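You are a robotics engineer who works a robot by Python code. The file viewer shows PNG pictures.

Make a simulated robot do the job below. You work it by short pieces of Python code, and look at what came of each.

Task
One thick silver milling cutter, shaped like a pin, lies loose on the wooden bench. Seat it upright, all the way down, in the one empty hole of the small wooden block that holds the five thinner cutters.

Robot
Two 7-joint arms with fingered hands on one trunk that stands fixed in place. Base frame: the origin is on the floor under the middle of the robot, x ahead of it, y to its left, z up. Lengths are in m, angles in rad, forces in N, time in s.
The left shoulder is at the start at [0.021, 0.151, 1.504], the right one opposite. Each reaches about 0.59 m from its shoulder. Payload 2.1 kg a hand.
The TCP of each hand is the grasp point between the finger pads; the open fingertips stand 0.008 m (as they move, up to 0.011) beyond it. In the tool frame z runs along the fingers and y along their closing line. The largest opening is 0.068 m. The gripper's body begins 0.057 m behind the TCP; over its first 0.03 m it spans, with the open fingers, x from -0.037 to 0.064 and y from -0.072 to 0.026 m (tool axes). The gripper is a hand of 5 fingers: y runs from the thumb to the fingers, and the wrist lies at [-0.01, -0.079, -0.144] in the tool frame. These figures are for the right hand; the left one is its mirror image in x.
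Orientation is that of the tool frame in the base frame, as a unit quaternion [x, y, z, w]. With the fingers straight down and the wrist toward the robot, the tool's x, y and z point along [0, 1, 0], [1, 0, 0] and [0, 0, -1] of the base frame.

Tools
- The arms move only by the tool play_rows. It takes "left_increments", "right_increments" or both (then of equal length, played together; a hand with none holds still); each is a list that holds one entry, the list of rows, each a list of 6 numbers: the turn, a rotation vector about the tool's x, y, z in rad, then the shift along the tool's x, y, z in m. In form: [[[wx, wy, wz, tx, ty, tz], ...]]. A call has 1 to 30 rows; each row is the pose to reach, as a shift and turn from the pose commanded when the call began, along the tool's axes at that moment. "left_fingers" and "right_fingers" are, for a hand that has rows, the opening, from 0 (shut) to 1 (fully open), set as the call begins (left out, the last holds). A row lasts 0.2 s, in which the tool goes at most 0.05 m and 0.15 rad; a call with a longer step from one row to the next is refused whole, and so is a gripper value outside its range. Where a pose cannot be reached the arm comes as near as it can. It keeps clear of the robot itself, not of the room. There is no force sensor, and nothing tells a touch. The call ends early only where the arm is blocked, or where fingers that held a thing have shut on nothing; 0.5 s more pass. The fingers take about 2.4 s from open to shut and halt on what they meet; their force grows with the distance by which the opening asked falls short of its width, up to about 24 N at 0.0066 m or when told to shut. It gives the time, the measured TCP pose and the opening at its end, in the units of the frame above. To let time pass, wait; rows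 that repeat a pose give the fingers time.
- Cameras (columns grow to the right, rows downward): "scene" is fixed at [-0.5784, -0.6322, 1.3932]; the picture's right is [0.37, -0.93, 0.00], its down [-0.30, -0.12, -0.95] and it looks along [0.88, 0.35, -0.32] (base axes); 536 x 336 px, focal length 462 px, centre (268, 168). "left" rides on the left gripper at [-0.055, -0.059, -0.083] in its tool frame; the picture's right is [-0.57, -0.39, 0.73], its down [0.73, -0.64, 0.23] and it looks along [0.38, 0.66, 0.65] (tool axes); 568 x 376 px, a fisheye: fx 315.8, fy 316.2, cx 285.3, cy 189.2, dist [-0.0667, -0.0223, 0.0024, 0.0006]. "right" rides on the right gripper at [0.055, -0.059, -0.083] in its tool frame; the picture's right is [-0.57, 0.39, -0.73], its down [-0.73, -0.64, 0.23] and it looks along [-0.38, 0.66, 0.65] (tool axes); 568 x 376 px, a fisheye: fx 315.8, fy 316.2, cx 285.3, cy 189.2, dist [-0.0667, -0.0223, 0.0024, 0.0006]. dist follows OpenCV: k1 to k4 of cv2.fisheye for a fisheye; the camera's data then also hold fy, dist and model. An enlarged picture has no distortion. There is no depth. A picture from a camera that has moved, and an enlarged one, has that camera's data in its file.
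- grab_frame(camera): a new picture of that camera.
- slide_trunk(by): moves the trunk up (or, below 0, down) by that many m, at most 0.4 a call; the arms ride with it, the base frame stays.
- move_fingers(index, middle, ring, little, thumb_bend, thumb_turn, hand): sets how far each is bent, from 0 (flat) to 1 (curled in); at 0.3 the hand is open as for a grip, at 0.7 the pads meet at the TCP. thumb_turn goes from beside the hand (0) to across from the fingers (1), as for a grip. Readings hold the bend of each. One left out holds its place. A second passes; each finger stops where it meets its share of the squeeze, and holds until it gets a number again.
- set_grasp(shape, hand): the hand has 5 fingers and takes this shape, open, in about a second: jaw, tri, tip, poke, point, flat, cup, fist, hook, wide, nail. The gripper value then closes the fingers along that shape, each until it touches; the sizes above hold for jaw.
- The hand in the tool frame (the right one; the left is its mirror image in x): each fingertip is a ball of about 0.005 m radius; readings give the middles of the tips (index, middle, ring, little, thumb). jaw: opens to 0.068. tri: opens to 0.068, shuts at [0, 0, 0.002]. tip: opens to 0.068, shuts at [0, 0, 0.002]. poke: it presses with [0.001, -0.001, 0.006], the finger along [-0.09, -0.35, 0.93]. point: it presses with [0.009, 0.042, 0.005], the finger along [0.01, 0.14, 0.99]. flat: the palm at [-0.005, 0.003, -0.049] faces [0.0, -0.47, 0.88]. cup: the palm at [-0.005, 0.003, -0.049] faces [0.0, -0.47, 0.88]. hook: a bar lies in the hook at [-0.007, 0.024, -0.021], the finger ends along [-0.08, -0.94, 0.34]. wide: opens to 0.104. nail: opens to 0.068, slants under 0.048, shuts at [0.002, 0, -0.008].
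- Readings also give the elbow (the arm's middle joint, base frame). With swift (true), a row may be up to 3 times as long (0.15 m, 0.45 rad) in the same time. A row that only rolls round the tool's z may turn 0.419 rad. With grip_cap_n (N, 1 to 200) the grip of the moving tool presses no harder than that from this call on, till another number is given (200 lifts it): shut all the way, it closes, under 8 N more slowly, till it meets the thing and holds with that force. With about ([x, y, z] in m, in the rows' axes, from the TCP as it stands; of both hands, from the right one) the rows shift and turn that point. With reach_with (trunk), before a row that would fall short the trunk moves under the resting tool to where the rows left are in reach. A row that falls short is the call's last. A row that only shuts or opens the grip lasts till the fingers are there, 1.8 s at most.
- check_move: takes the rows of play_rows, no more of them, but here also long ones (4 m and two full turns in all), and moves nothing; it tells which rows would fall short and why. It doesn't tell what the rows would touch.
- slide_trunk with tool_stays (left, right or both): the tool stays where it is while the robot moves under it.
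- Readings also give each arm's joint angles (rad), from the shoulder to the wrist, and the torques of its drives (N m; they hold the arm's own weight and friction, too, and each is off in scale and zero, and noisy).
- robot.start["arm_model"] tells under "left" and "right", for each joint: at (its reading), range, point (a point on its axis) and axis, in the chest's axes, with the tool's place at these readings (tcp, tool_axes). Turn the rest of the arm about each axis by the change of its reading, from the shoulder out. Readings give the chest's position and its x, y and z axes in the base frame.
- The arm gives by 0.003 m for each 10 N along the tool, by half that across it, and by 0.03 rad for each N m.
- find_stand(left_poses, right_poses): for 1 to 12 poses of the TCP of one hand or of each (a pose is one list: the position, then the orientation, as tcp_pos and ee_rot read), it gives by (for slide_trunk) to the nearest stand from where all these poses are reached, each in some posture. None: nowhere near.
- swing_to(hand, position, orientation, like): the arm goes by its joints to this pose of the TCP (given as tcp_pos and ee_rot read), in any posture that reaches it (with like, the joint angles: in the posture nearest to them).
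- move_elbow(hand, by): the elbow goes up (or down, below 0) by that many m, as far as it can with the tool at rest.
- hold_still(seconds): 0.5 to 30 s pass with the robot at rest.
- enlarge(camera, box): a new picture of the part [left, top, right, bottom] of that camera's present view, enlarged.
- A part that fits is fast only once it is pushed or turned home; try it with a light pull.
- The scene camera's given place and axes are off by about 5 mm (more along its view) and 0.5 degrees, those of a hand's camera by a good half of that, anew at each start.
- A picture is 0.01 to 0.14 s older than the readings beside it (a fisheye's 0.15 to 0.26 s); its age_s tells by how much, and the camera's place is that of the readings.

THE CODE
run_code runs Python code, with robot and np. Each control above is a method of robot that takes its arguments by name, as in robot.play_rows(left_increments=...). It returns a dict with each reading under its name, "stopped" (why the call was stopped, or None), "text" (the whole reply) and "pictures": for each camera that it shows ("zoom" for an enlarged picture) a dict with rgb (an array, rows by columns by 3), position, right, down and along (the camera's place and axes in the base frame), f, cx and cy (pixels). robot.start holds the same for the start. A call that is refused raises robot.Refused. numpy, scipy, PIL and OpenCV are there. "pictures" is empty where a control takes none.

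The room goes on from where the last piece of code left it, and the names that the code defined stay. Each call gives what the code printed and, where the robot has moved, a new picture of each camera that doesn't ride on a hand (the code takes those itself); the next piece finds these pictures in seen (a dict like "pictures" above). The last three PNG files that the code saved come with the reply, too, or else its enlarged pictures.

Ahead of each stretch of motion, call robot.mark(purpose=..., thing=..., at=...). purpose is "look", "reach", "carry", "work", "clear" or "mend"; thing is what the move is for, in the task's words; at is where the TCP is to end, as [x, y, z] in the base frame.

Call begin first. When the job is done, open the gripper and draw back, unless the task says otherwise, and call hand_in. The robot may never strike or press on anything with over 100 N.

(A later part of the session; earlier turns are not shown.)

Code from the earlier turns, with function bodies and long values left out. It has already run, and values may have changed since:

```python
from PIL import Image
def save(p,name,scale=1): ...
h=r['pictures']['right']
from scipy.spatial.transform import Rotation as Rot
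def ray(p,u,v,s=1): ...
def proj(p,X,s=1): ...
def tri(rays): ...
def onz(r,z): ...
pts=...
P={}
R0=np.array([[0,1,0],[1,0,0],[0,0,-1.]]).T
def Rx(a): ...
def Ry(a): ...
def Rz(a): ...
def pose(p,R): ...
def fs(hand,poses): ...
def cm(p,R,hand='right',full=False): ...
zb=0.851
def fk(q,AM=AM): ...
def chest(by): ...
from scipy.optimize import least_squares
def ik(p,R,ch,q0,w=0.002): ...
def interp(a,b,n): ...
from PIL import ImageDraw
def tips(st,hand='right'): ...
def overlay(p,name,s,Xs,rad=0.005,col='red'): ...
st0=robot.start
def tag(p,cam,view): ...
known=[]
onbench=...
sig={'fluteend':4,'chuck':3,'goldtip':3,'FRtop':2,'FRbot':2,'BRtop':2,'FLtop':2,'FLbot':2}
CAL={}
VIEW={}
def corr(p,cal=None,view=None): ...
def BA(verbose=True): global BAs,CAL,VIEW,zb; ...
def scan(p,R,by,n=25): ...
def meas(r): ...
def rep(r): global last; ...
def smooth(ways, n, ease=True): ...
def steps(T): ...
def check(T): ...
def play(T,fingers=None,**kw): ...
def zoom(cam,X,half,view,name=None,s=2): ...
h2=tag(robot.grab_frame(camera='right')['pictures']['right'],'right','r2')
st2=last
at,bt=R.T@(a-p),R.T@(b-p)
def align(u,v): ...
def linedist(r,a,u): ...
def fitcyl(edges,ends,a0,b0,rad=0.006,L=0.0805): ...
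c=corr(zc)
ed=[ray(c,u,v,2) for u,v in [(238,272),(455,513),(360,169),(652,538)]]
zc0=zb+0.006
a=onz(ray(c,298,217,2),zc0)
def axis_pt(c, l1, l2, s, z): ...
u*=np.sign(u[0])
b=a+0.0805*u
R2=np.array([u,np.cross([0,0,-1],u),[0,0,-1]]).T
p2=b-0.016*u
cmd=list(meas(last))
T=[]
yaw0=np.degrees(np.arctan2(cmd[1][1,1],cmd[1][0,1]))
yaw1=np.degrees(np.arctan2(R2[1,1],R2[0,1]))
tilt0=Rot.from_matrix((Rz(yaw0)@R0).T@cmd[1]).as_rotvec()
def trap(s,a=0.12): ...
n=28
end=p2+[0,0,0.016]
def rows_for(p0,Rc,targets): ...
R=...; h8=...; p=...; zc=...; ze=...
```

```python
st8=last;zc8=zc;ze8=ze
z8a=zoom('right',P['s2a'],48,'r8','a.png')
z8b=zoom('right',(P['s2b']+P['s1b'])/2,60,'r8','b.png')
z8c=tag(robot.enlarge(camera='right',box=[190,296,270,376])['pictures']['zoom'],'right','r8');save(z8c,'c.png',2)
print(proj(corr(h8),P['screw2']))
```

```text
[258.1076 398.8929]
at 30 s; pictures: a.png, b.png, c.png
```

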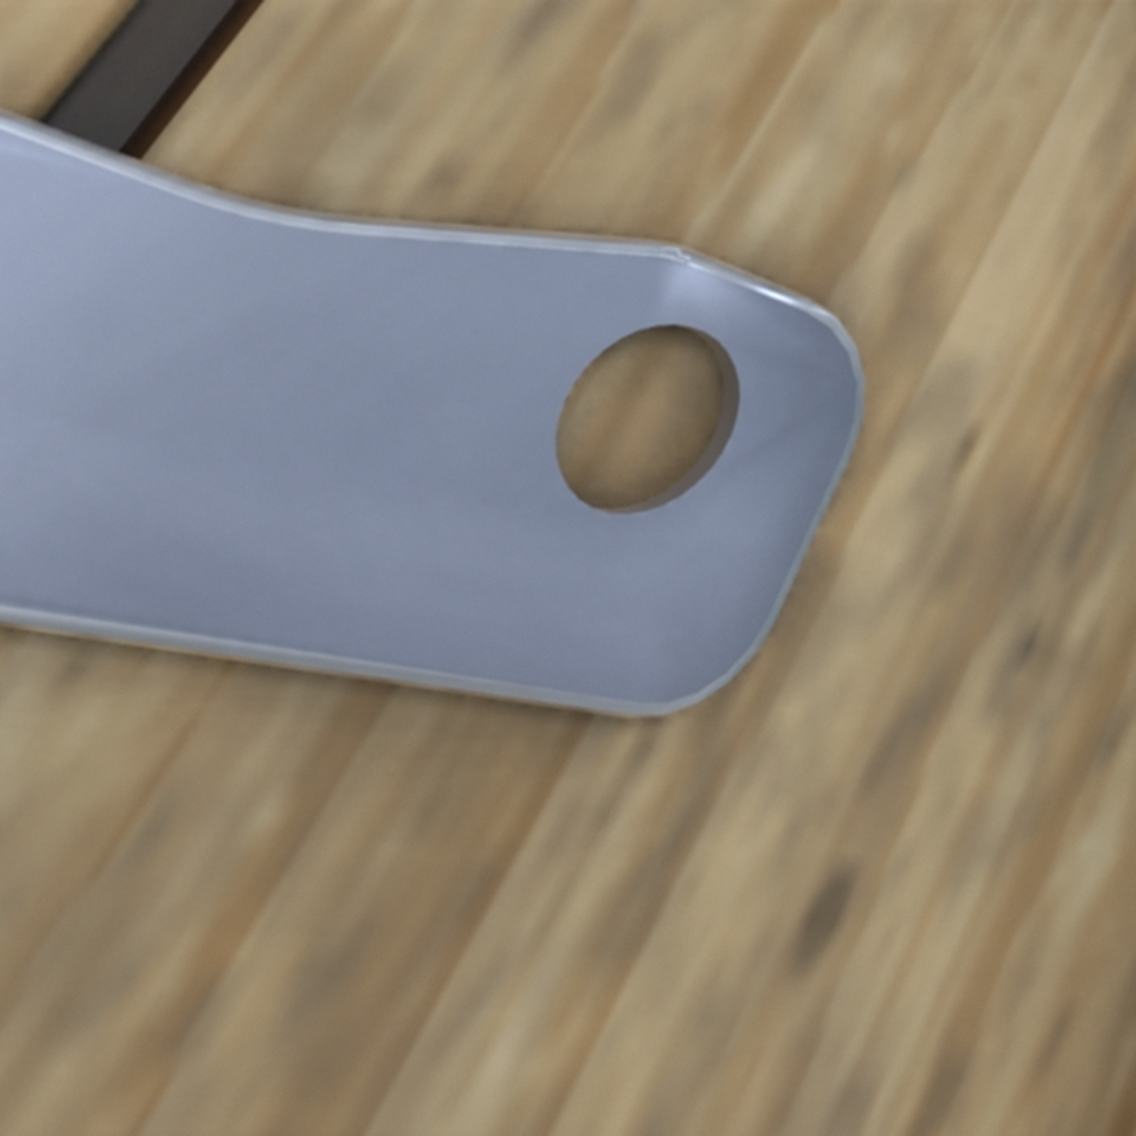

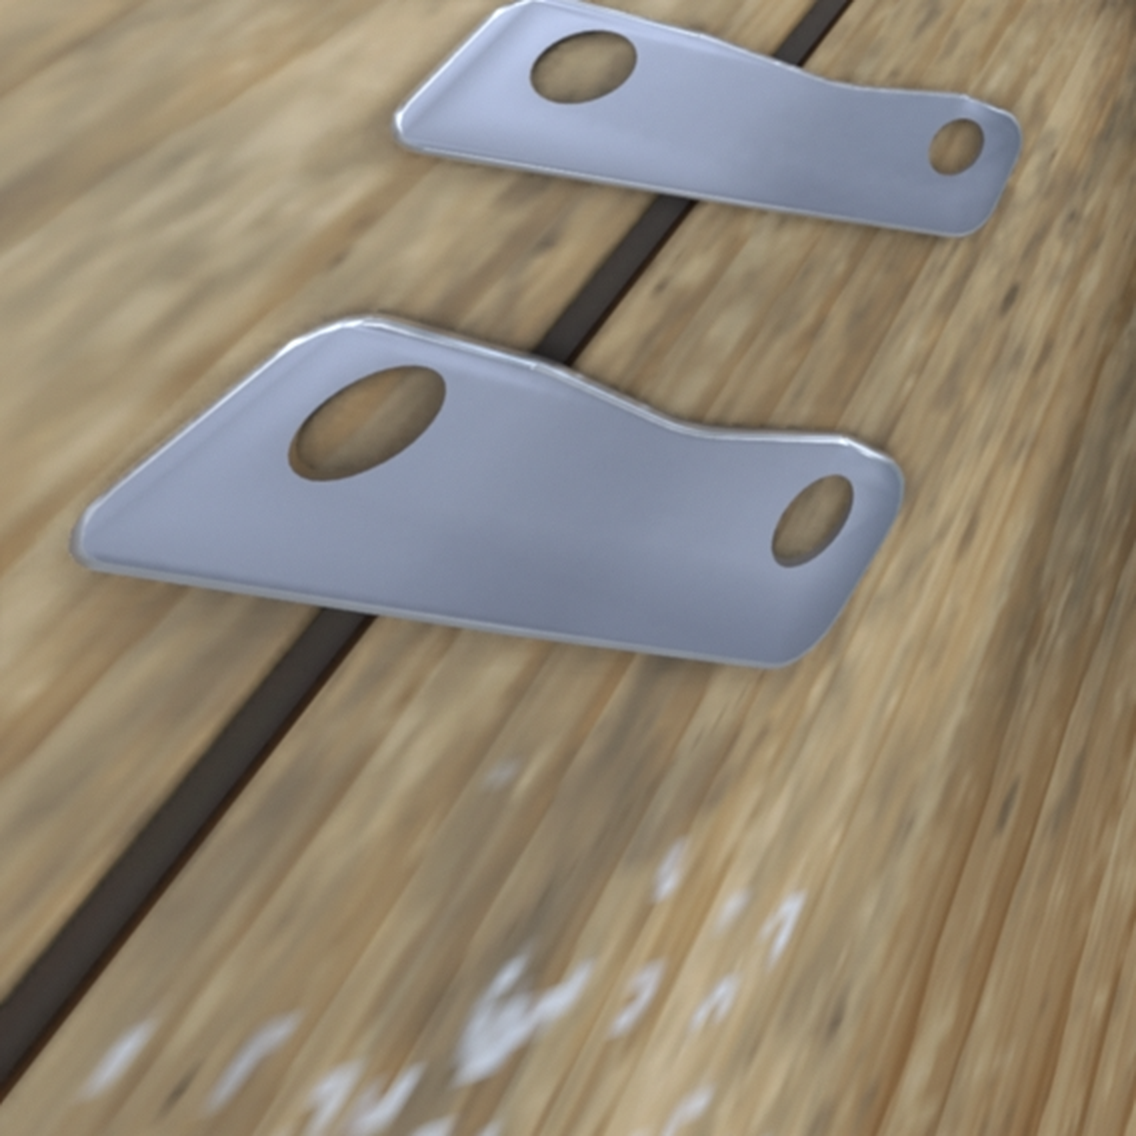

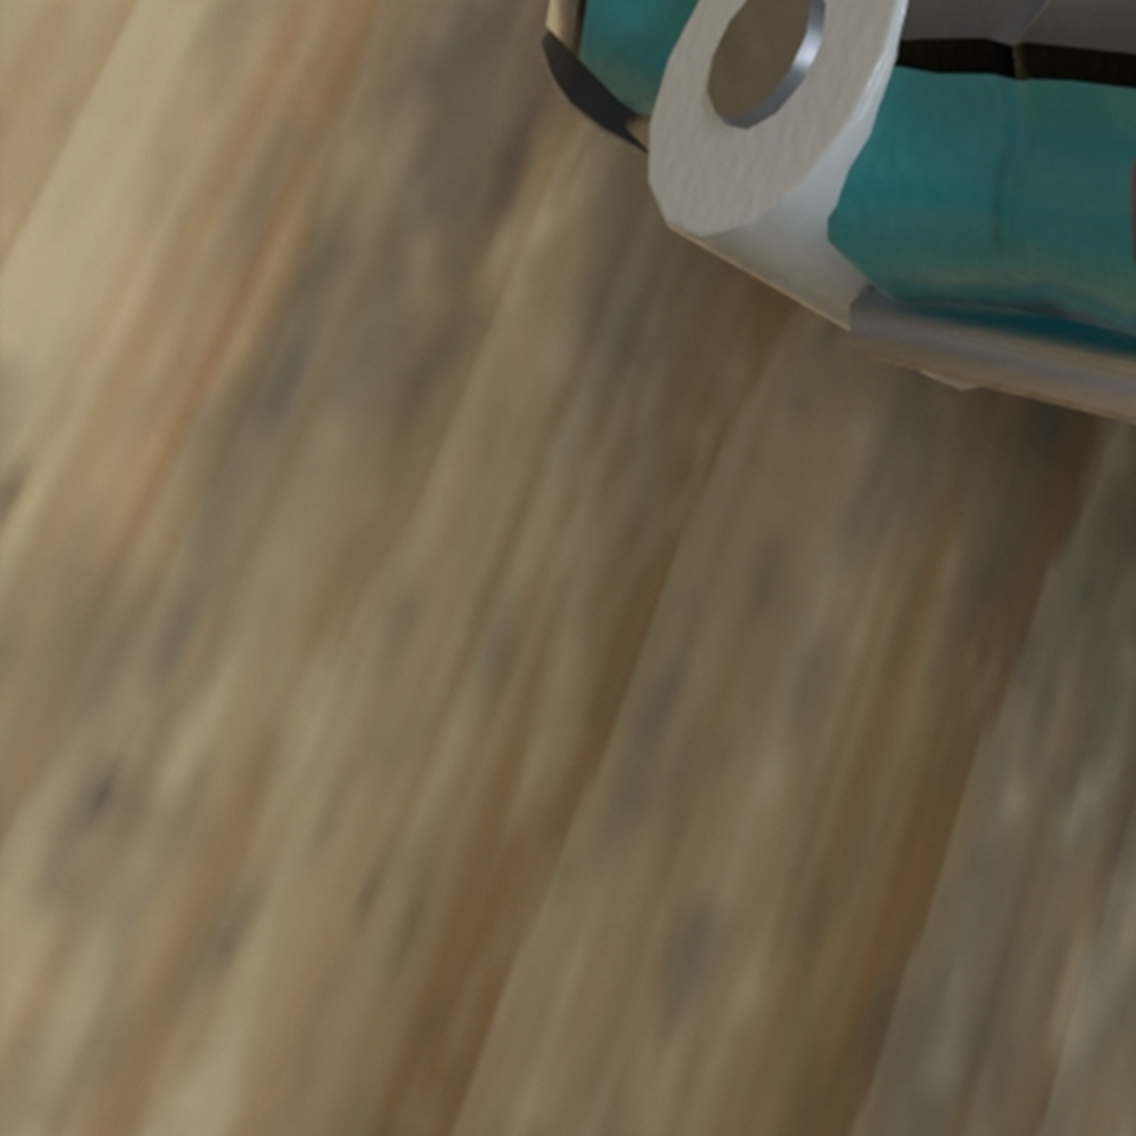

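```python
pts['s2a']+=[(z8a,647,419,2),(ze8,473,400,2.5)]
pts['s2b']+=[(z8b,586,66,2)]
pts['s1b']+=[(z8b,371,421,2),(ze8,343,276,2.5)]
pts['s1a']+=[(z8b,814,520,2)]
pts['screw2']+=[(ze8,248,569,2.5)]
for X,(u_,v_) in zip(tips(st8)[[1,4]],[(770,428),(582,352)]): known.append((X,(ze8,u_,v_,2.5),0.001))
import inspect
VS=np.array([.0008,.0008,.0008,.002,.002,.002])
def BA(verbose=True):
    global CAL,VIEW,zb,BAs
    names=list(pts);cams=['scene','right','left']
    views=sorted({a[0]['view'] for v in pts.values() for a in v}-{'s'})
    X0=[P[k] if k in P else tri([ray(*a) for a in pts[k]])[0] for k in names]
    nv=len(views)
    x0=np.r_[np.zeros(18+6*nv),0.86,np.ravel(X0)]
    def un(x): return {c:x[6*i:6*i+6] for i,c in enumerate(cams)},{c:x[18+6*i:24+6*i] for i,c in enumerate(views)},x[18+6*nv],dict(zip(names,x[19+6*nv:].reshape(-1,3)))
    def f(x,show=False):
        cal,view,z,X=un(x);res=[];cache={}
        def C(p):
            if id(p) not in cache: cache[id(p)]=corr(p,cal,view)
            return cache[id(p)]
        res+=list(cal['scene']/[.005,.005,.009,.008,.008,.008])
        for c in cams[1:]: res+=list(cal[c]/[.002,.002,.004,.005,.005,.005])
        for c in views: res+=list(view[c]/VS)
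        for k in names:
            rr=[]
            for p,u,v,s in pts[k]:
                e=(proj(C(p),X[k],s)-[u,v])/s;rr.append(e);res+=list(e/(0.6*sig.get(k,1)))
            if k in onbench: res.append((X[k][2]-z-onbench[k])/0.0004)
            if show: print(k,X[k],np.round(np.ravel(rr),1))
        for Xk,(p,u,v,s),sg in known:
            o,d=ray(C(p),u,v,s);e=np.cross(Xk-o,d);res+=list(e/sg/1.5)
        return np.array(res)
    s=least_squares(f,x0,x_scale=0.001);BAs=s
    CAL,VIEW,zb,X=un(s.x);P.update(X)
    sd=np.sqrt(np.diag(np.linalg.inv(s.jac.T@s.jac)))
    if verbose: f(s.x,True)
    print('cal',CAL,'\nsd',un(sd)[0],'\nviews',VIEW,'\nzb',zb,'+-',sd[18+6*nv],'cost',s.cost,'n',len(s.fun)-len(x0),'sd hole',un(sd)[3]['hole'])
BA()
zc0=zb+0.006
a=onz(ray(corr(ze8),482,638,2.5),zc0);b=onz(ray(corr(zc8),362,272,2),zc0)
c=corr(ze8);u=axis_pt(c,[(457,606),(645,461)],[(507,668),(692,516)],2.5,zc0);u*=np.sign(u[0])
print(a,b,u,a+0.0805*u,np.degrees(np.arctan2(u[1],u[0])))
p,R=meas(last);print(R.T@(a-p),R.T@(b-p))
print([abs(linedist(ray(corr(zc8),x,y,2),a,(b-a)/np.linalg.norm(b-a))) for x,y in [(588,411),(702,532)]])
```

```text
hole [ 0.6116 -0.2351  0.8929] [-0.1  0.3 -0.1 -0.3 -0.   0.1  0.2  0.2]
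bighole [ 0.7173 -0.2045  0.9135] [ 0.  -0.1  0.2  0.1  0.1  0.3]
screw [ 0.7322 -0.2505  0.8585] [-0.4 -0.1  0.4  0.2 -0.  -0.1]
FRtop [ 0.5893 -0.2498  0.8915] [ 0.6 -0.3  0.   1.   0.   0.2 -0.2 -0.6]
FRbot [ 0.5889 -0.2497  0.8592] [ 0.1  0.8 -0.7 -0.2  0.2 -0.5  0.4 -0.5]
BRtop [ 0.6347 -0.2495  0.8918] [-0.7  0.2  0.6  1.6 -1.2  0.1]
FLtop [ 0.5886 -0.0708  0.8919] [-0.1  0.1 -1.   0.6 -1.1 -1. ]
FLbot [ 0.5899 -0.07    0.8594] [-0.1 -0.2 -0.6 -0.1  0.4  0.5  0.5  0.4]
goldtip [ 0.6125 -0.2055  0.9428] [ 0.4 -0.1 -0.2 -0.9  0.7 -0.1]
shankend [ 0.4256 -0.4303  0.8645] [ 0.6 -0.8 -0.1 -0.   0.   0.2 -0.2 -0.2]
fluteend [ 0.4251 -0.5114  0.865 ] [ 0.5  2.6 -0.2 -1.1]
speck [ 0.5432 -0.5338  0.8591] [ 3.6 -0.3 -4.1 -1.1]
speck2 [ 0.4406 -0.5342  0.8587] [-0.1 -0.   0.1  0. ]
dot [ 0.3961 -0.4565  0.8587] [-0.7  0.4  0.3  0.2 -0.1 -0.   0.2 -0.1]
chuck [ 0.513  -0.4702  0.8863] [-0.3  0.4  0.3 -0. ]
screw2 [ 0.3909 -0.2496  0.8592] [ 0.7 -0.3  0.1  0.4  0.1 -0.  -0.   0.  -0.1 -0.   0.  -0.1]
knot [ 0.4444 -0.4434  0.8588] [ 0.1 -0.2 -0.1 -0.6  0.   0.9]
s1a [ 0.451  -0.2213  0.8607] [-0.   0.1  0.  -0.2 -0.1 -0.1]
s1b [ 0.4955 -0.2261  0.8608] [ 0.   0.   0.4 -0.2  0.1  0.3  0.5  0.6]
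s2a [ 0.4591 -0.2628  0.8607] [-0.3 -0.4  0.  -0.3  0.1 -0.2 -0.1  0.1]
s2b [ 0.5033 -0.2568  0.8607] [ 0.2  0.2  0.1  0.2 -0.1  0.3]
h5 [ 0.612  -0.2051  0.8926] [-0.3 -0.5 -0.  -0.4  0.1 -0.2 -0.2  0.3]
h3 [ 0.6122 -0.1449  0.8929] [-0.1 -0.3  0.2 -0.3  0.2 -0.1 -0.6  0.3]
h1 [ 0.6121 -0.0849  0.8932] [ 0.2 -0.2  0.2 -0.4  0.2 -0.2 -0.7  0.2]
cal {'scene': array([-0.0053, -0.0031, -0.0041, -0.0021, -0.0066, -0.0082]), 'right': array([ 0.0008, -0.002 , -0.0026, -0.0021,  0.0009,  0.0042]), 'left': array([ 0.0026, -0.0005,  0.0019, -0.0006,  0.0017,  0.0018])} 
sd {'scene': array([0.0022, 0.0015, 0.0017, 0.0013, 0.002 , 0.0013]), 'right': array([0.0006, 0.0005, 0.0006, 0.0018, 0.002 , 0.0019]), 'left': array([0.001 , 0.001 , 0.0015, 0.0027, 0.0028, 0.0026])} 
views {'l0': array([ 0.0004, -0.0001,  0.0001, -0.0001,  0.0003,  0.0003]), 'r0': array([-0.0001,  0.0007, -0.0003,  0.0006,  0.0003,  0.0014]), 'r1': array([ 0.0004, -0.0004,  0.0003, -0.0002,  0.0015,  0.0014]), 'r2': array([-0.0008, -0.0002,  0.0001, -0.0024, -0.0008,  0.0001]), 'r3': array([ 0.0001, -0.0008,  0.0005,  0.0006,  0.0001, -0.0004]), 'r6': array([-0.0009, -0.0003, -0.0001,  0.0003, -0.0008, -0.    ]), 'r8': array([ 0.0014,  0.0007, -0.0005,  0.0007, -0.0001, -0.0017])} 
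zb 0.858769426232919 +- 0.0007160797855552635 cost 37.536632101407626 n 170 sd hole [0.0009 0.0006 0.0008]
[ 0.3736 -0.2952  0.8648] [ 0.4525 -0.3079  0.8648] [ 0.9847 -0.1745 -0.    ] [ 0.4528 -0.3093  0.8648] -10.049894803570702
[-0.0633  0.0001  0.0203] [ 0.0166 -0.0015  0.0203]
[np.float64(0.00556762097750883), np.float64(0.00512149851177981)]
at 30 s; pictures: none, as the robot has not moved
```

```python
cmd=list(meas(last))
p2=cmd[0]+cmd[1]@[-0.002,-0.0008,0];p2[2]=0.8688
r=play(smooth([(p2,cmd[1])],4))
r=play([tuple(cmd)],fingers=0.0,grip_cap_n=18)
p,R=meas(last)
zc=zoom('right',p+R@[-0.015,-0.003,0.005],105,'r9');overlay(corr(zc),'zc.png',2,list(tips(last)))
ze=zoom('scene',p+[0,0,0.005],42,'s');overlay(corr(ze),'ze.png',2.5,list(tips(last))+[a,b])
```

```text
stopped None t 31.4 tcp [ 0.4317 -0.3056  0.8695] err [-0.0024 -0.0002  0.0007] roterr [ 0.    -0.     0.002] w 0.0273
 q [1.62, 0.681, -1.297, 1.052, 0.791, -2.0, 1.918] elbow [0.2365, -0.2687, 0.9888] chest [0.0353, -0.0014, 1.0024] [0.1447, -0.0016, 0.9895] left [0.2484, -0.0473, 0.6636]
 tips [[0.0067, 0.0181, 0.0034], [-0.006, 0.0189, 0.0032], [-0.0169, -0.0053, -0.0366], [-0.0239, -0.0059, -0.0409], [0.0001, -0.019, 0.0013]] bend [0.54, 0.53, 0.95, 0.96, 0.53, 1.0] tau [6.1, 0.57, 1.97, 0.66, -0.15, -0.01, 0.03]
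stopped None t 33.1 tcp [ 0.4314 -0.3052  0.8716] err [-0.0027  0.0002  0.0028] roterr [ 0.    -0.     0.002] w 0.0046
 q [1.623, 0.679, -1.297, 1.047, 0.789, -2.0, 1.913] elbow [0.2396, -0.2678, 0.9908] chest [0.0361, -0.0006, 1.0033] [0.1439, -0.0012, 0.9896] left [0.2482, -0.0472, 0.6636]
 tips [[0.0051, 0.0054, 0.0018], [-0.0047, 0.0054, 0.0025], [-0.0156, -0.0059, -0.0403], [-0.0231, -0.0049, -0.0447], [0.0001, -0.0089, 0.0023]] bend [0.7, 0.7, 0.98, 1.0, 0.64, 1.0] tau [5.22, -0.38, 1.22, 0.05, 0.12, 0.06, -0.07]
at 33 s; pictures: scene, zc.png, ze.png
```

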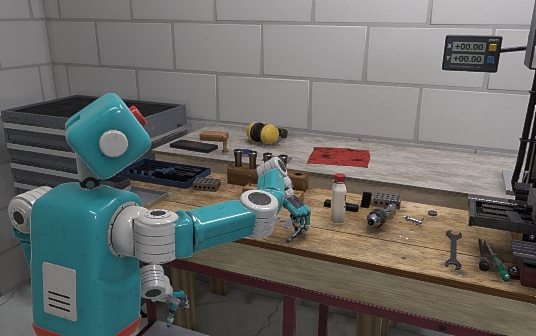

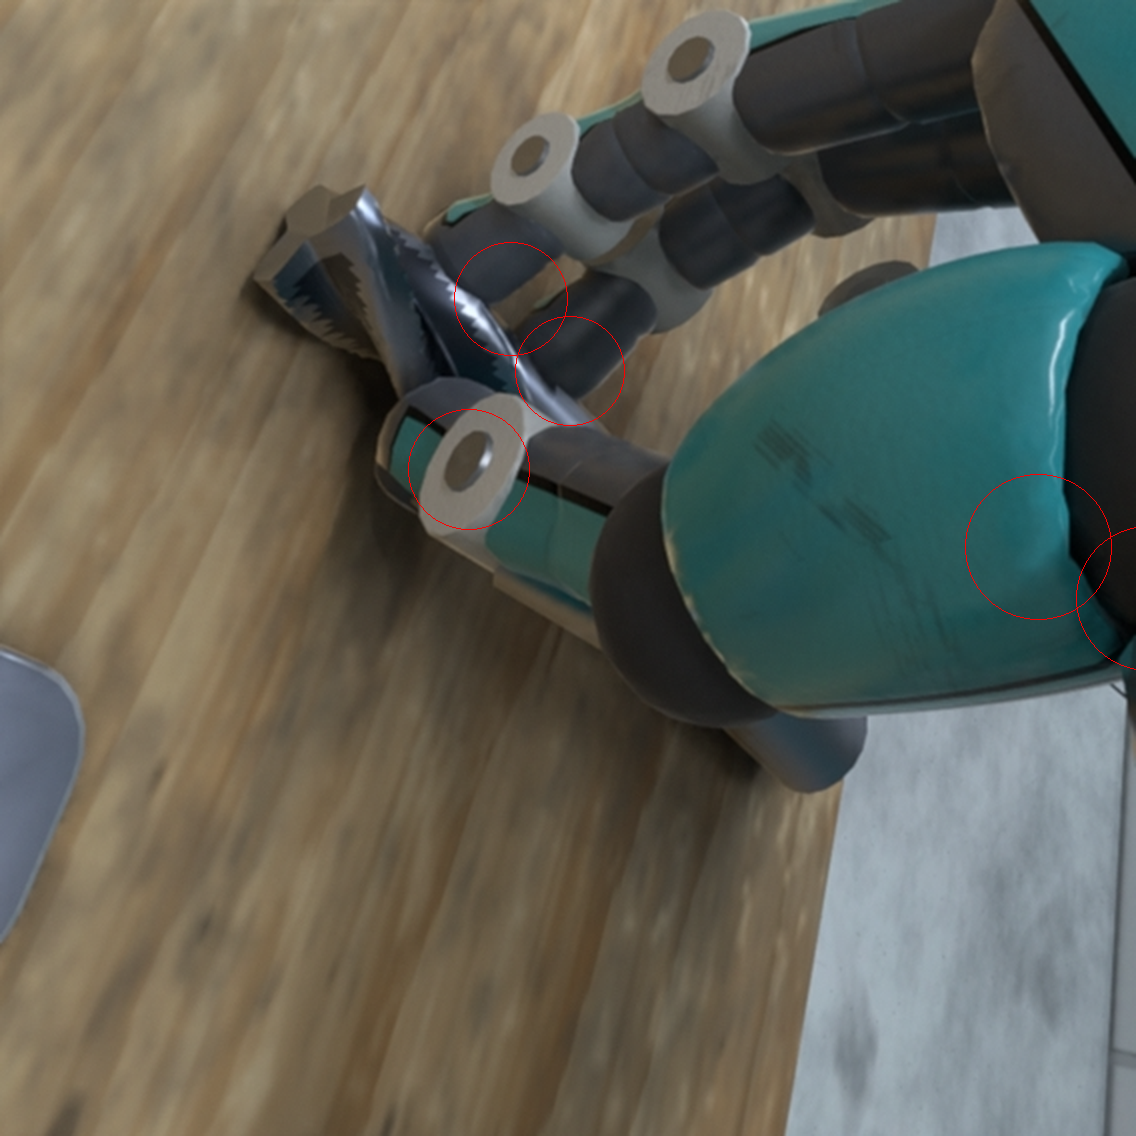

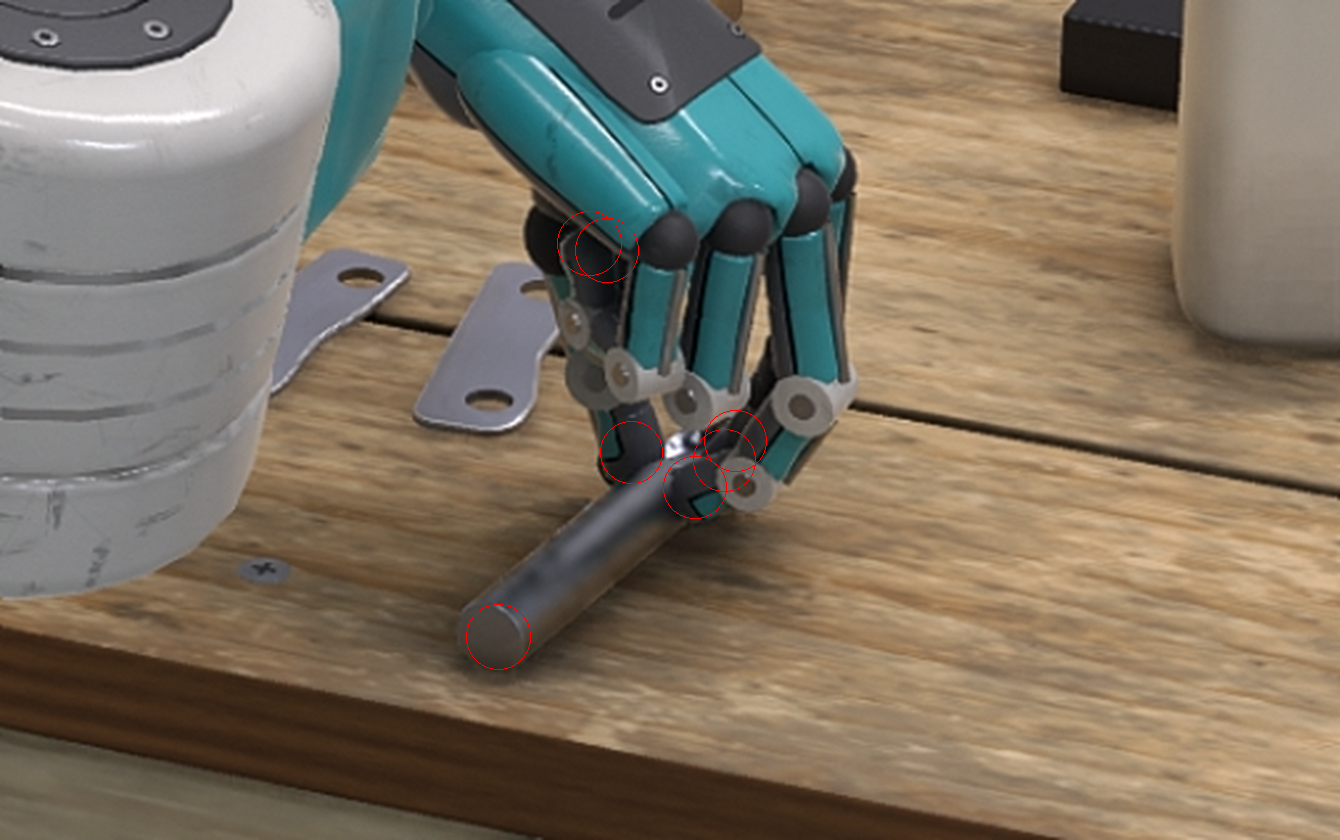

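```python
st9=last;zc9=zc;ze9=ze
z9b=zoom('right',(P['s2b']+P['s1b'])/2,75,'r9','b.png')
z9c=zoom('right',p+R@[0.004,-0.002,0.003],55,'r9','c.png')
im=Image.fromarray(ze['rgb']).crop((170,130,370,280)).resize((1200,900),Image.BICUBIC);im.save('a.png')
```

```text
at 33 s; pictures: b.png, c.png, a.png
```

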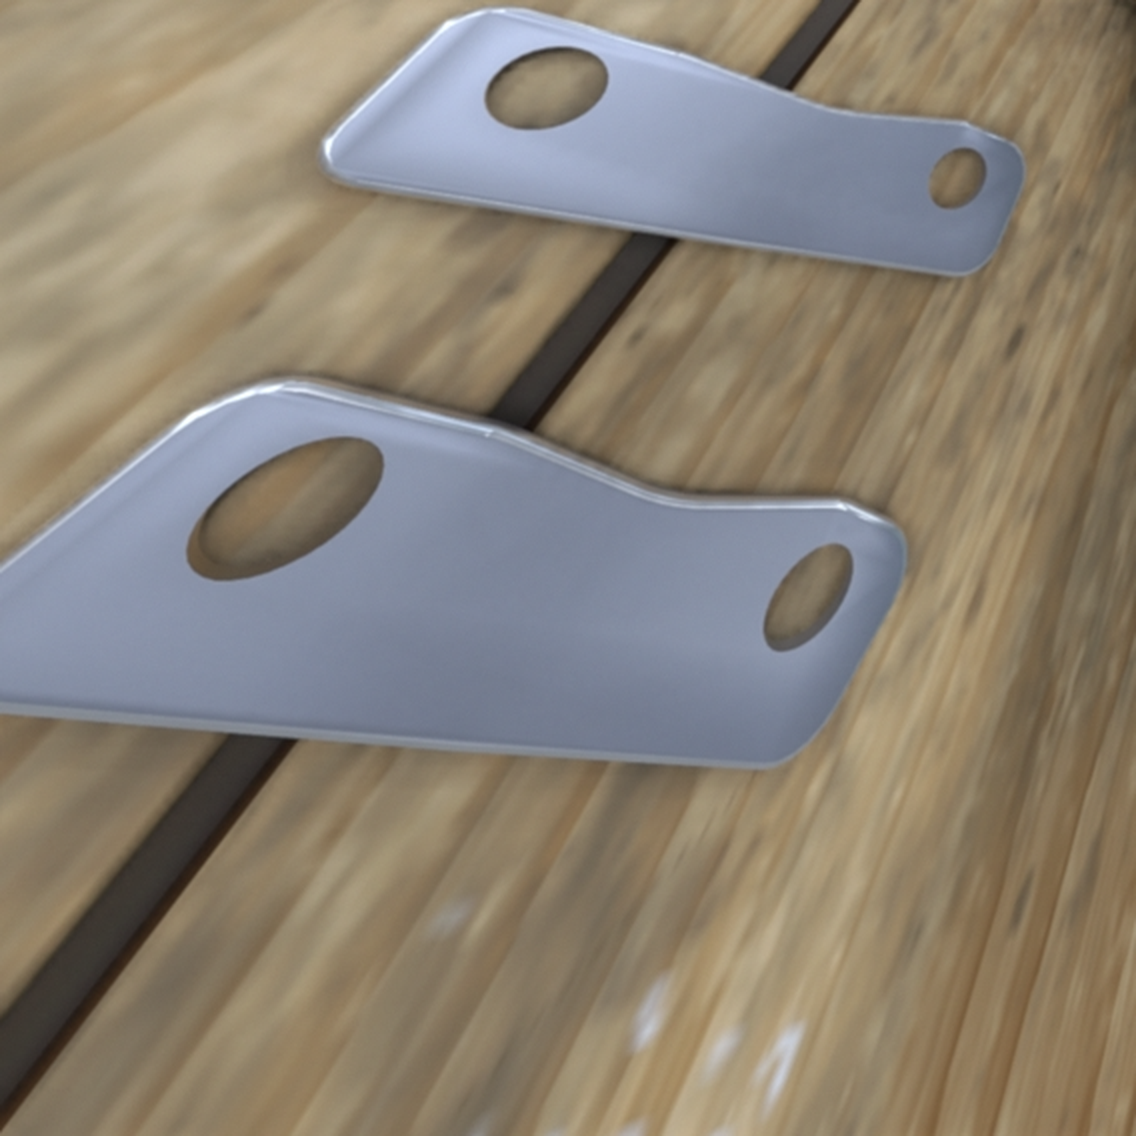

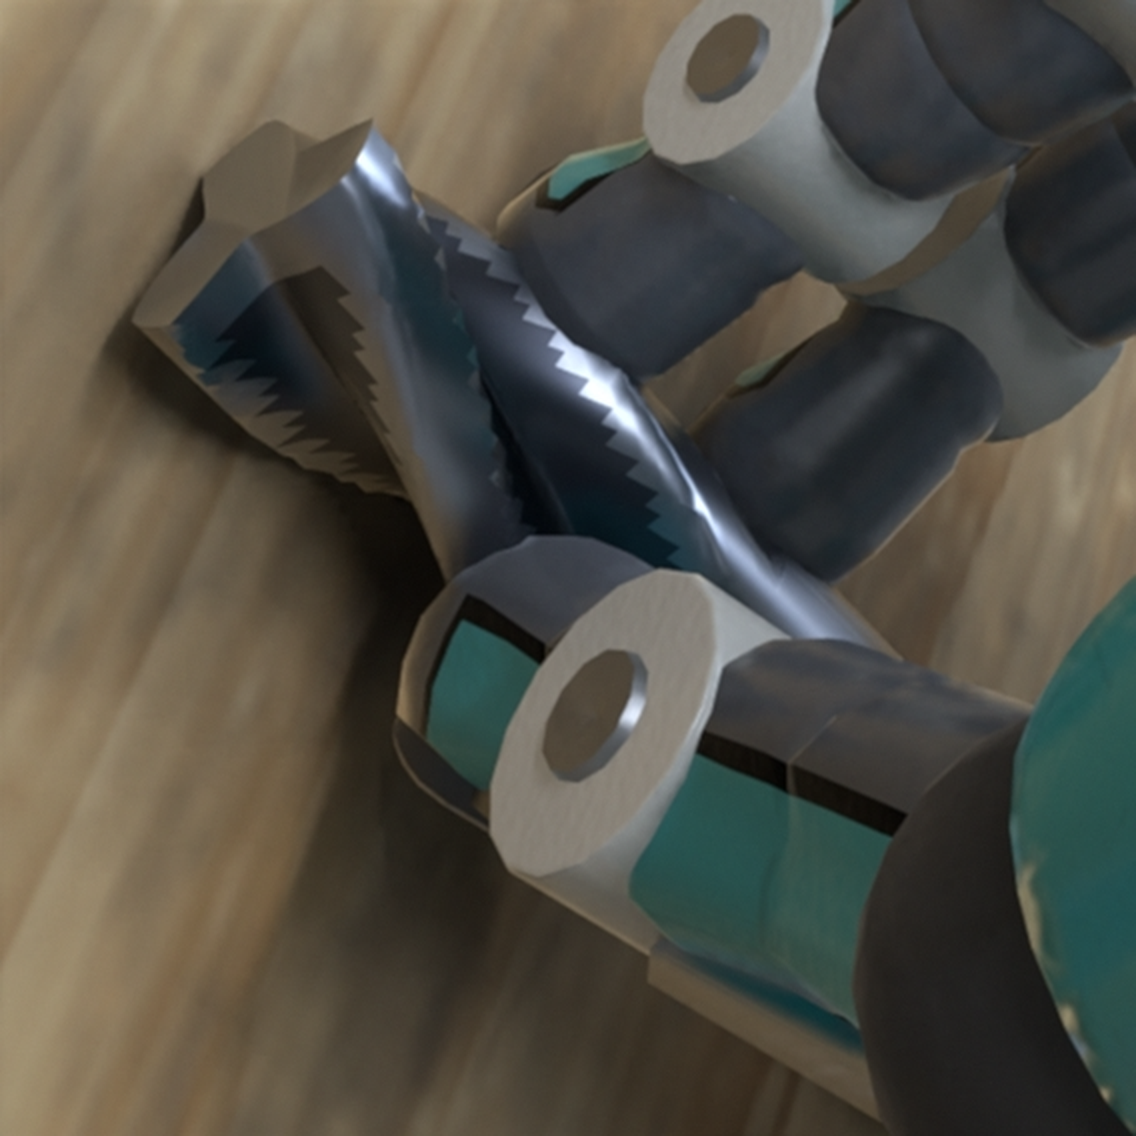

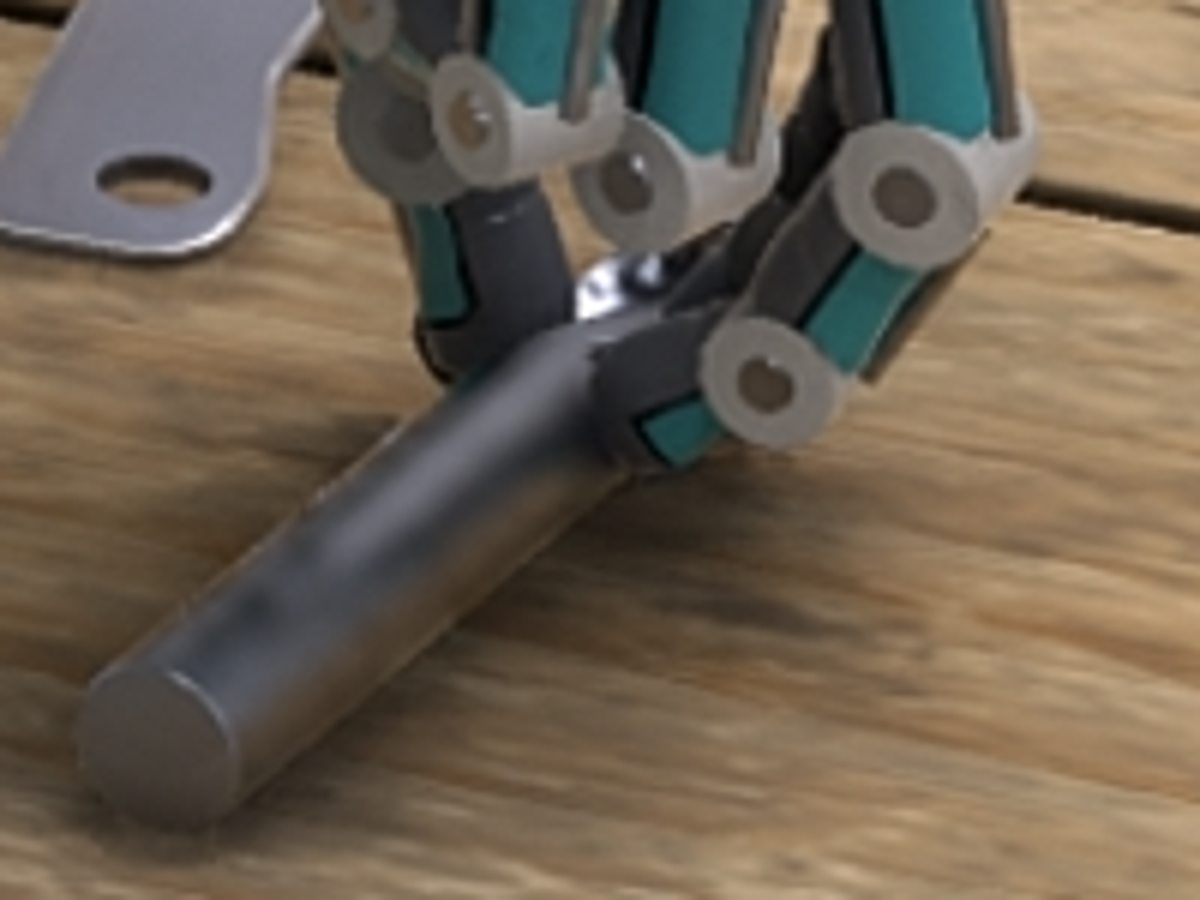

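```python
pts['s2a']+=[(z9b,958,178,2)];pts['s2b']+=[(z9b,550,87,2)];pts['s1b']+=[(z9b,292,505,2)];pts['s1a']+=[(z9b,810,596,2)]
BA(False)
def toolpose(pic,st):
    # tool pose with this view's fitted correction
    c0=corr(pic,view={});c1=corr(pic)
    A0=np.array([c0['right'],c0['down'],c0['along']]).T;A1=np.array([c1['right'],c1['down'],c1['along']]).T
    D=A1@A0.T;p,R=meas(st)
    return c1['position']+D@(p-c0['position']),D@R
p,R=toolpose(zc9,st9);print('tcp',p,meas(st9)[0])
zc0=zb+0.006
b=onz(ray(corr(z9c),255,213,2),zc0);a=onz(ray(corr(ze9),490,635,2.5),zc0)
print(a,b,np.linalg.norm(a-b),R.T@(a-p),R.T@(b-p))
print(tri([ray(corr(ze9),490,635,2.5),ray(corr(zc9),820,748,2)]))
for nm,pic,st in (('r0',h,st0),('r2',h2,st2),('r8',h8,st8),('r9',zc9,st9)):
    pp_,RR=meas(st);print(nm,RR.T@(pic['position']-pp_),RR.T@pic['along'],RR.T@pic['right'])
```

```text
cal {'scene': array([-0.0059, -0.0027, -0.0043, -0.0016, -0.0059, -0.0085]), 'right': array([ 0.0007, -0.0017, -0.0024, -0.0021,  0.0018,  0.0045]), 'left': array([ 0.0026, -0.0005,  0.0018, -0.    ,  0.0017,  0.0016])} 
sd {'scene': array([0.0021, 0.0015, 0.0016, 0.0013, 0.002 , 0.0012]), 'right': array([0.0006, 0.0004, 0.0006, 0.0018, 0.0019, 0.0019]), 'left': array([0.001 , 0.001 , 0.0015, 0.0027, 0.0028, 0.0025])} 
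views {'l0': array([ 0.0004, -0.0001,  0.0001, -0.    ,  0.0003,  0.0003]), 'r0': array([-0.0001,  0.0006, -0.0005,  0.0007,  0.0002,  0.0015]), 'r1': array([ 0.0005, -0.0005,  0.0003, -0.    ,  0.0014,  0.0012]), 'r2': array([-0.0007, -0.0003,  0.    , -0.0023, -0.0007,  0.0001]), 'r3': array([ 0.0003, -0.001 ,  0.0004,  0.0007,  0.0002, -0.0004]), 'r6': array([-0.0009, -0.0004, -0.0001,  0.0003, -0.0009, -0.    ]), 'r8': array([ 0.0015,  0.0001, -0.0008,  0.0013, -0.0003, -0.0017]), 'r9': array([-0.0005,  0.0013,  0.0006, -0.001 ,  0.0003,  0.0001])} 
zb 0.8588632472690947 +- 0.0006987363805979976 cost 40.54329692470175 n 178 sd hole [0.0009 0.0006 0.0007]
tcp [ 0.4306 -0.3043  0.8706] [ 0.4314 -0.3052  0.8716]
[ 0.374  -0.294   0.8649] [ 0.4532 -0.3063  0.8649] 0.08013189796314692 [-0.0575 -0.0001  0.0058] [ 0.0226 -0.0021  0.0057]
(array([ 0.3737, -0.2936,  0.865 ]), array([0.0005, 0.0005]))
r0 [ 0.0552 -0.0566 -0.0831] [-0.3792  0.6648  0.6437] [-0.5657  0.3839 -0.7297]
r2 [ 0.0536 -0.0581 -0.0842] [-0.3772  0.6649  0.6448] [-0.5662  0.3854 -0.7287]
r8 [ 0.0554 -0.0585 -0.084 ] [-0.3771  0.6641  0.6456] [-0.5657  0.3868 -0.7283]
r9 [ 0.0584 -0.058  -0.0839] [-0.3776  0.6633  0.6461] [-0.5668  0.3862 -0.7277]
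at 33 s; pictures: none, as the robot has not moved
```

```python
c=corr(ze9)
im=Image.fromarray(ze9['rgb']).crop((170,130,370,280)).resize((1200,900),Image.BICUBIC);dr=ImageDraw.Draw(im)
def pj(X): return tuple((proj(c,X)-[170,130])*6)
uu=(b-a)/np.linalg.norm(b-a);vv=np.cross([0,0,1],uu)
Tp=p+np.array(st9['right_fingertips'])@R.T
for s in (0,(Tp[1]-a)@uu,(Tp[4]-a)@uu,0.08):
    dr.line([pj(a+s*uu+0.006*(np.cos(t)*vv+np.sin(t)*np.array([0,0,1]))) for t in np.linspace(0,2*np.pi,40)],fill='lime')
for i in (0,1,4):
    x,y=pj(Tp[i]);dr.ellipse([x-74,y-74,x+74,y+74],outline='red');print(i,(Tp[i]-a)@uu,(Tp[i]-a)@vv,(Tp[i]-a)[2],x,y,pj(tips(st9)[i]))
im.save('a.png')
```

```text
0 0.06243759334955932 -0.007076574587207513 0.003909920750368667 697.4150356659909 342.19044204969566 (np.float64(713.7250459681823), np.float64(325.6526209895452))
1 0.05263987283378062 -0.006822459382299711 0.0032167998842156376 626.8634749360674 407.04692964636604 (np.float64(643.409684621304), np.float64(390.49437650764105))
4 0.05780645228487114 0.007348310026752724 0.003449128366941445 474.12002476990574 324.16521987214696 (np.float64(490.36815989649665), np.float64(307.8899533616719))
at 33 s; pictures: a.png
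```

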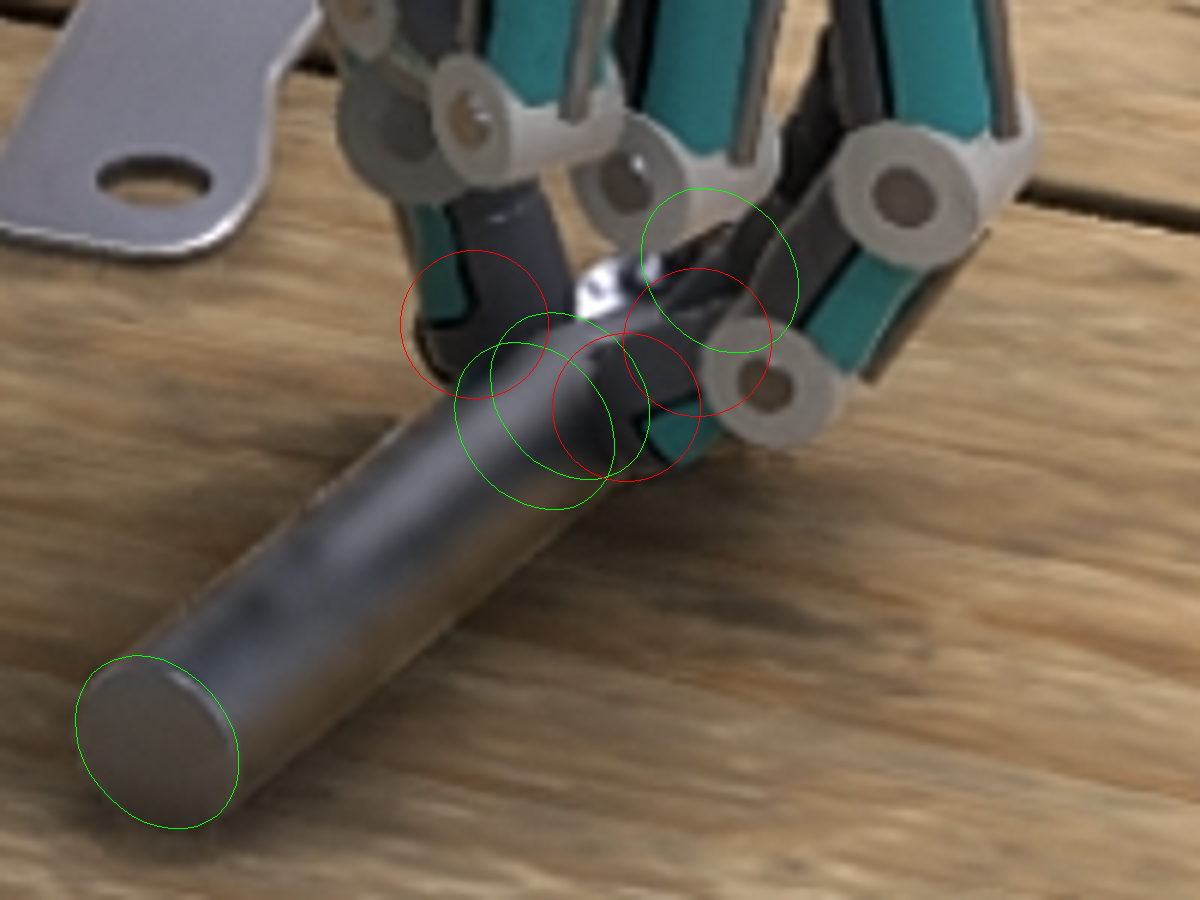

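```python
robot.mark(purpose='mend',thing='thick silver milling cutter (grip too high)',at=[0.432,-0.304,0.8675])
cmd=[np.array([0.431,-0.3047,0.8692]),meas(last)[1]]
r=play([tuple(cmd)],fingers=0.30)
Rn=cmd[1]@Rx(3)
print((Rn@[0,0.01,0]))
r=play(smooth([(cmd[0]+cmd[1]@[0.003,-0.001,0]+[0,0,-0.0022],Rn)],3))
p,R=meas(last)
zc=zoom('right',p+R@[-0.015,-0.003,0.005],105,'r10','zc.png')
ze=zoom('scene',p+[0,0,0.005],42,'s');overlay(corr(ze),'ze.png',2.5,list(tips(last))+[a,b])
```

```text
stopped None t 34.3 tcp [ 0.4332 -0.3052  0.8703] err [ 0.0022 -0.0005  0.0011] roterr [0. 0. 0.] w 0.0215
 q [1.62, 0.681, -1.297, 1.052, 0.791, -2.0, 1.918] elbow [0.2358, -0.2678, 0.9889] chest [0.0357, -0.002, 1.0032] [0.1446, -0.0015, 0.9895] left [0.2483, -0.0472, 0.6636]
 tips [[0.0048, 0.0143, 0.0021], [-0.0052, 0.0154, 0.0019], [-0.0161, -0.0051, -0.037], [-0.0247, -0.0049, -0.0411], [-0.0008, -0.016, 0.0029]] bend [0.58, 0.58, 0.95, 0.97, 0.58, 1.0] tau [6.52, 0.18, 1.77, 0.44, -0.18, -0.05, -0.01]
[-0.0018 -0.0098 -0.0005]
stopped None t 35.3 tcp [ 0.4354 -0.305   0.8684] err [ 0.0013 -0.0008  0.0014] roterr [-0.0021  0.0009  0.    ] w 0.0215
 q [1.618, 0.679, -1.274, 1.014, 0.812, -1.972, 1.895] elbow [0.235, -0.2684, 0.9917] chest [0.0356, -0.002, 1.0033] [0.1445, -0.0015, 0.9895] left [0.2484, -0.0473, 0.6636]
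 tips [[0.0048, 0.0143, 0.0021], [-0.0052, 0.0154, 0.0019], [-0.0161, -0.0051, -0.037], [-0.0247, -0.0049, -0.0411], [-0.0008, -0.016, 0.0029]] bend [0.59, 0.58, 0.95, 0.96, 0.58, 1.0] tau [6.53, -0.2, 1.72, 0.53, -0.14, -0.03, 0.01]
at 35 s; pictures: scene, zc.png, ze.png
```

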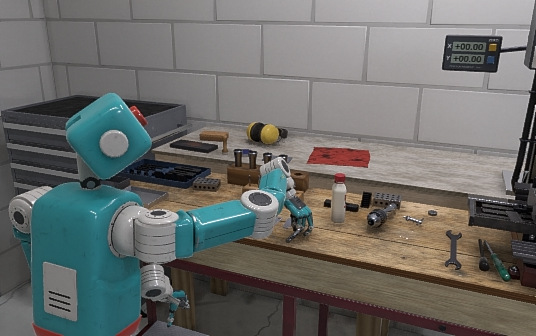

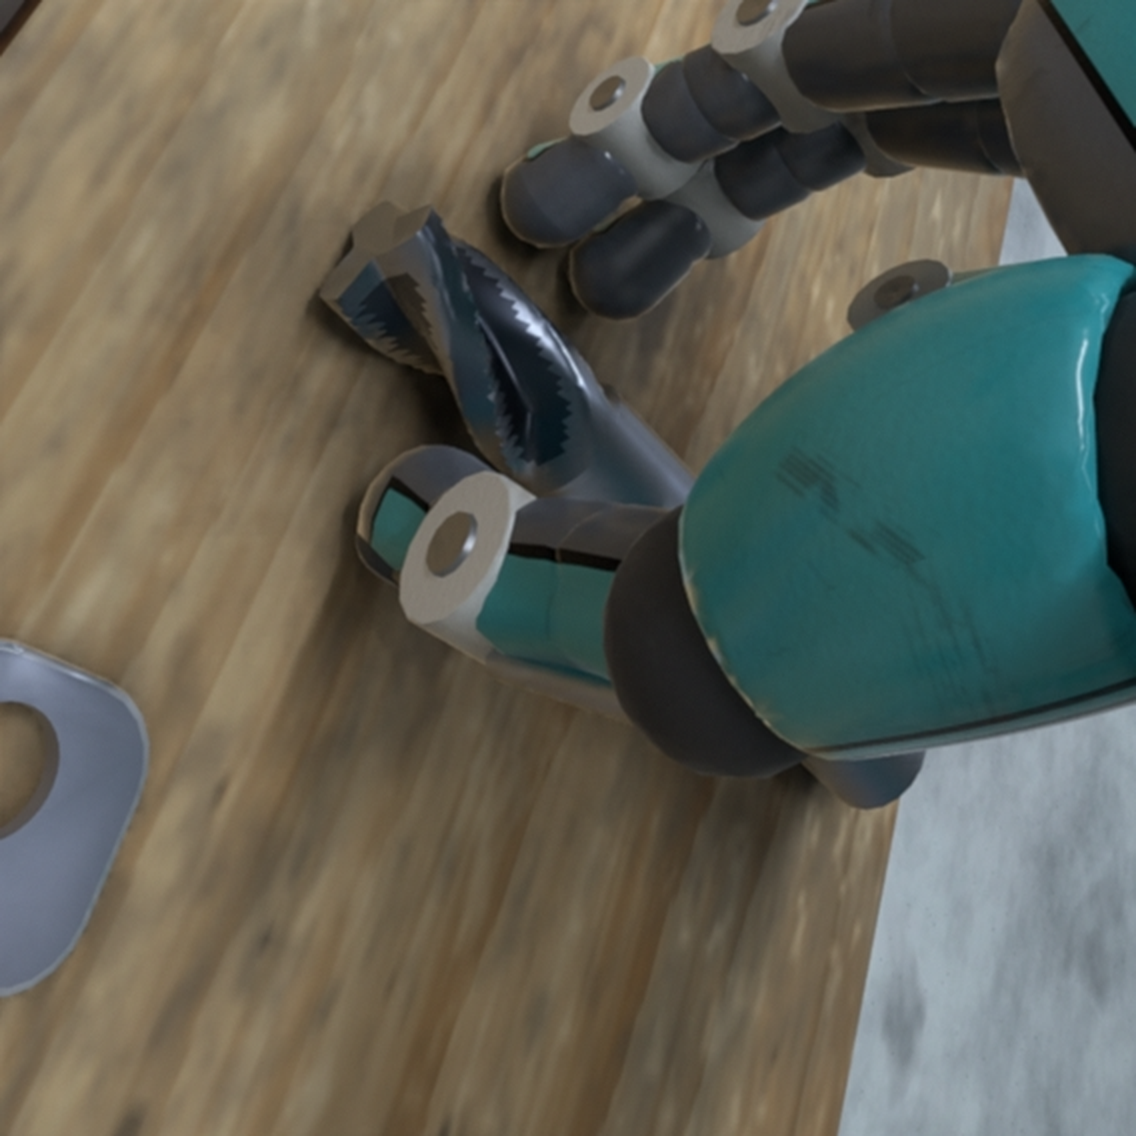

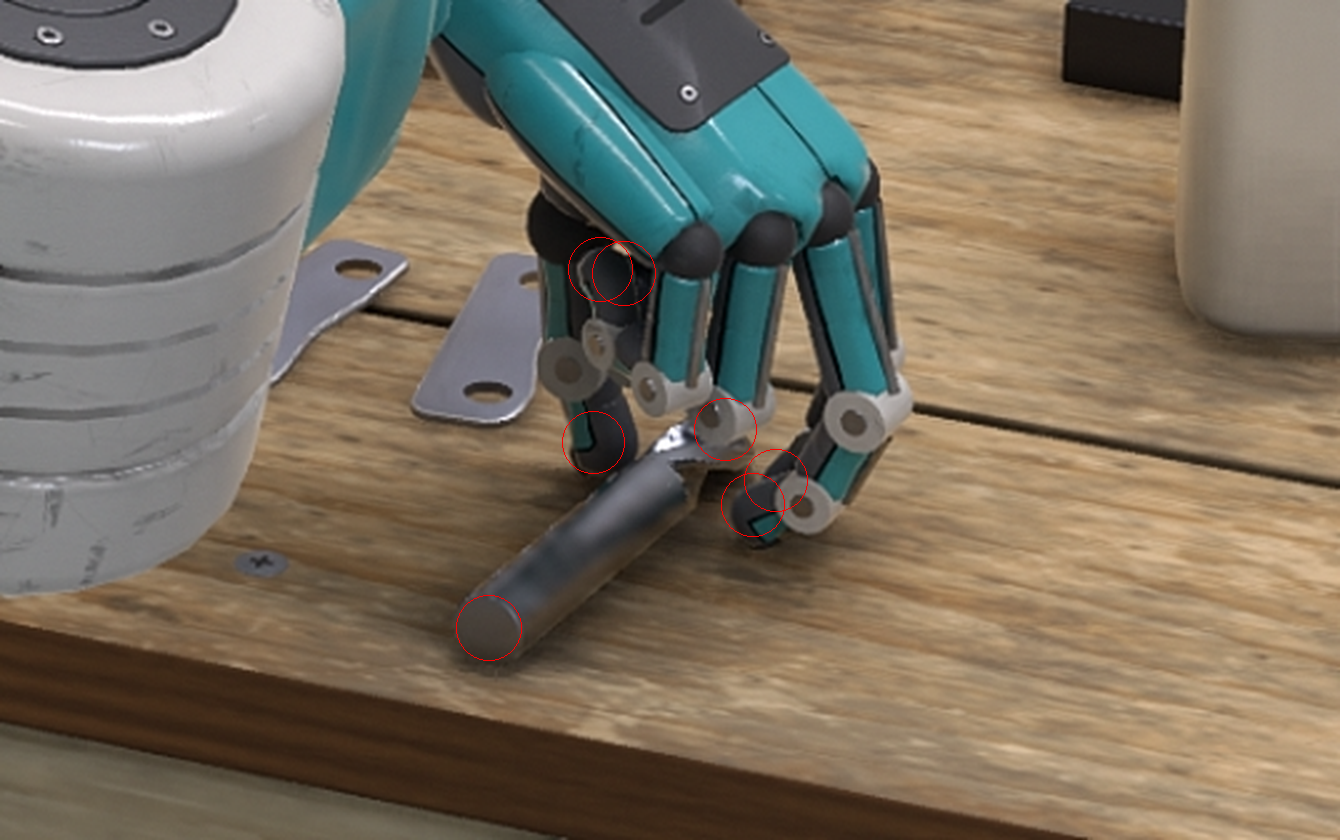

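```python
tp=(cmd[0]+[0,0,-0.0008],cmd[1])
r=play([tp]*6,fingers=0.0,grip_cap_n=14)
p,R=meas(last);st11=last
zc=zoom('right',p+R@[-0.015,-0.003,0.005],105,'r11','zc.png')
z11b=zoom('right',(P['s2b']+P['s1b'])/2,75,'r11','b.png')
ze=zoom('scene',p+[0,0,0.005],42,'s');overlay(corr(ze),'ze.png',2.5,list(tips(last))+[a,b])
```

```text
stopped None t 37.5 tcp [ 0.4352 -0.3056  0.8682] err [ 0.0011 -0.0014  0.002 ] roterr [-0.0041  0.0009  0.004 ] w 0.0079
 q [1.616, 0.677, -1.272, 1.016, 0.81, -1.97, 1.899] elbow [0.2371, -0.2656, 0.9892] chest [0.0357, -0.0017, 1.0033] [0.1446, -0.0013, 0.9895] left [0.2484, -0.0471, 0.6636]
 tips [[0.0033, 0.0078, 0.0018], [-0.009, 0.0067, 0.0021], [-0.0161, -0.0046, -0.0421], [-0.0238, -0.0046, -0.0449], [-0.0002, -0.0074, 0.0004]] bend [0.66, 0.67, 1.0, 1.0, 0.65, 1.0] tau [5.12, 0.77, 1.4, 0.49, 0.1, -0.23, -0.05]
at 38 s; pictures: scene, zc.png, b.png, ze.png
```

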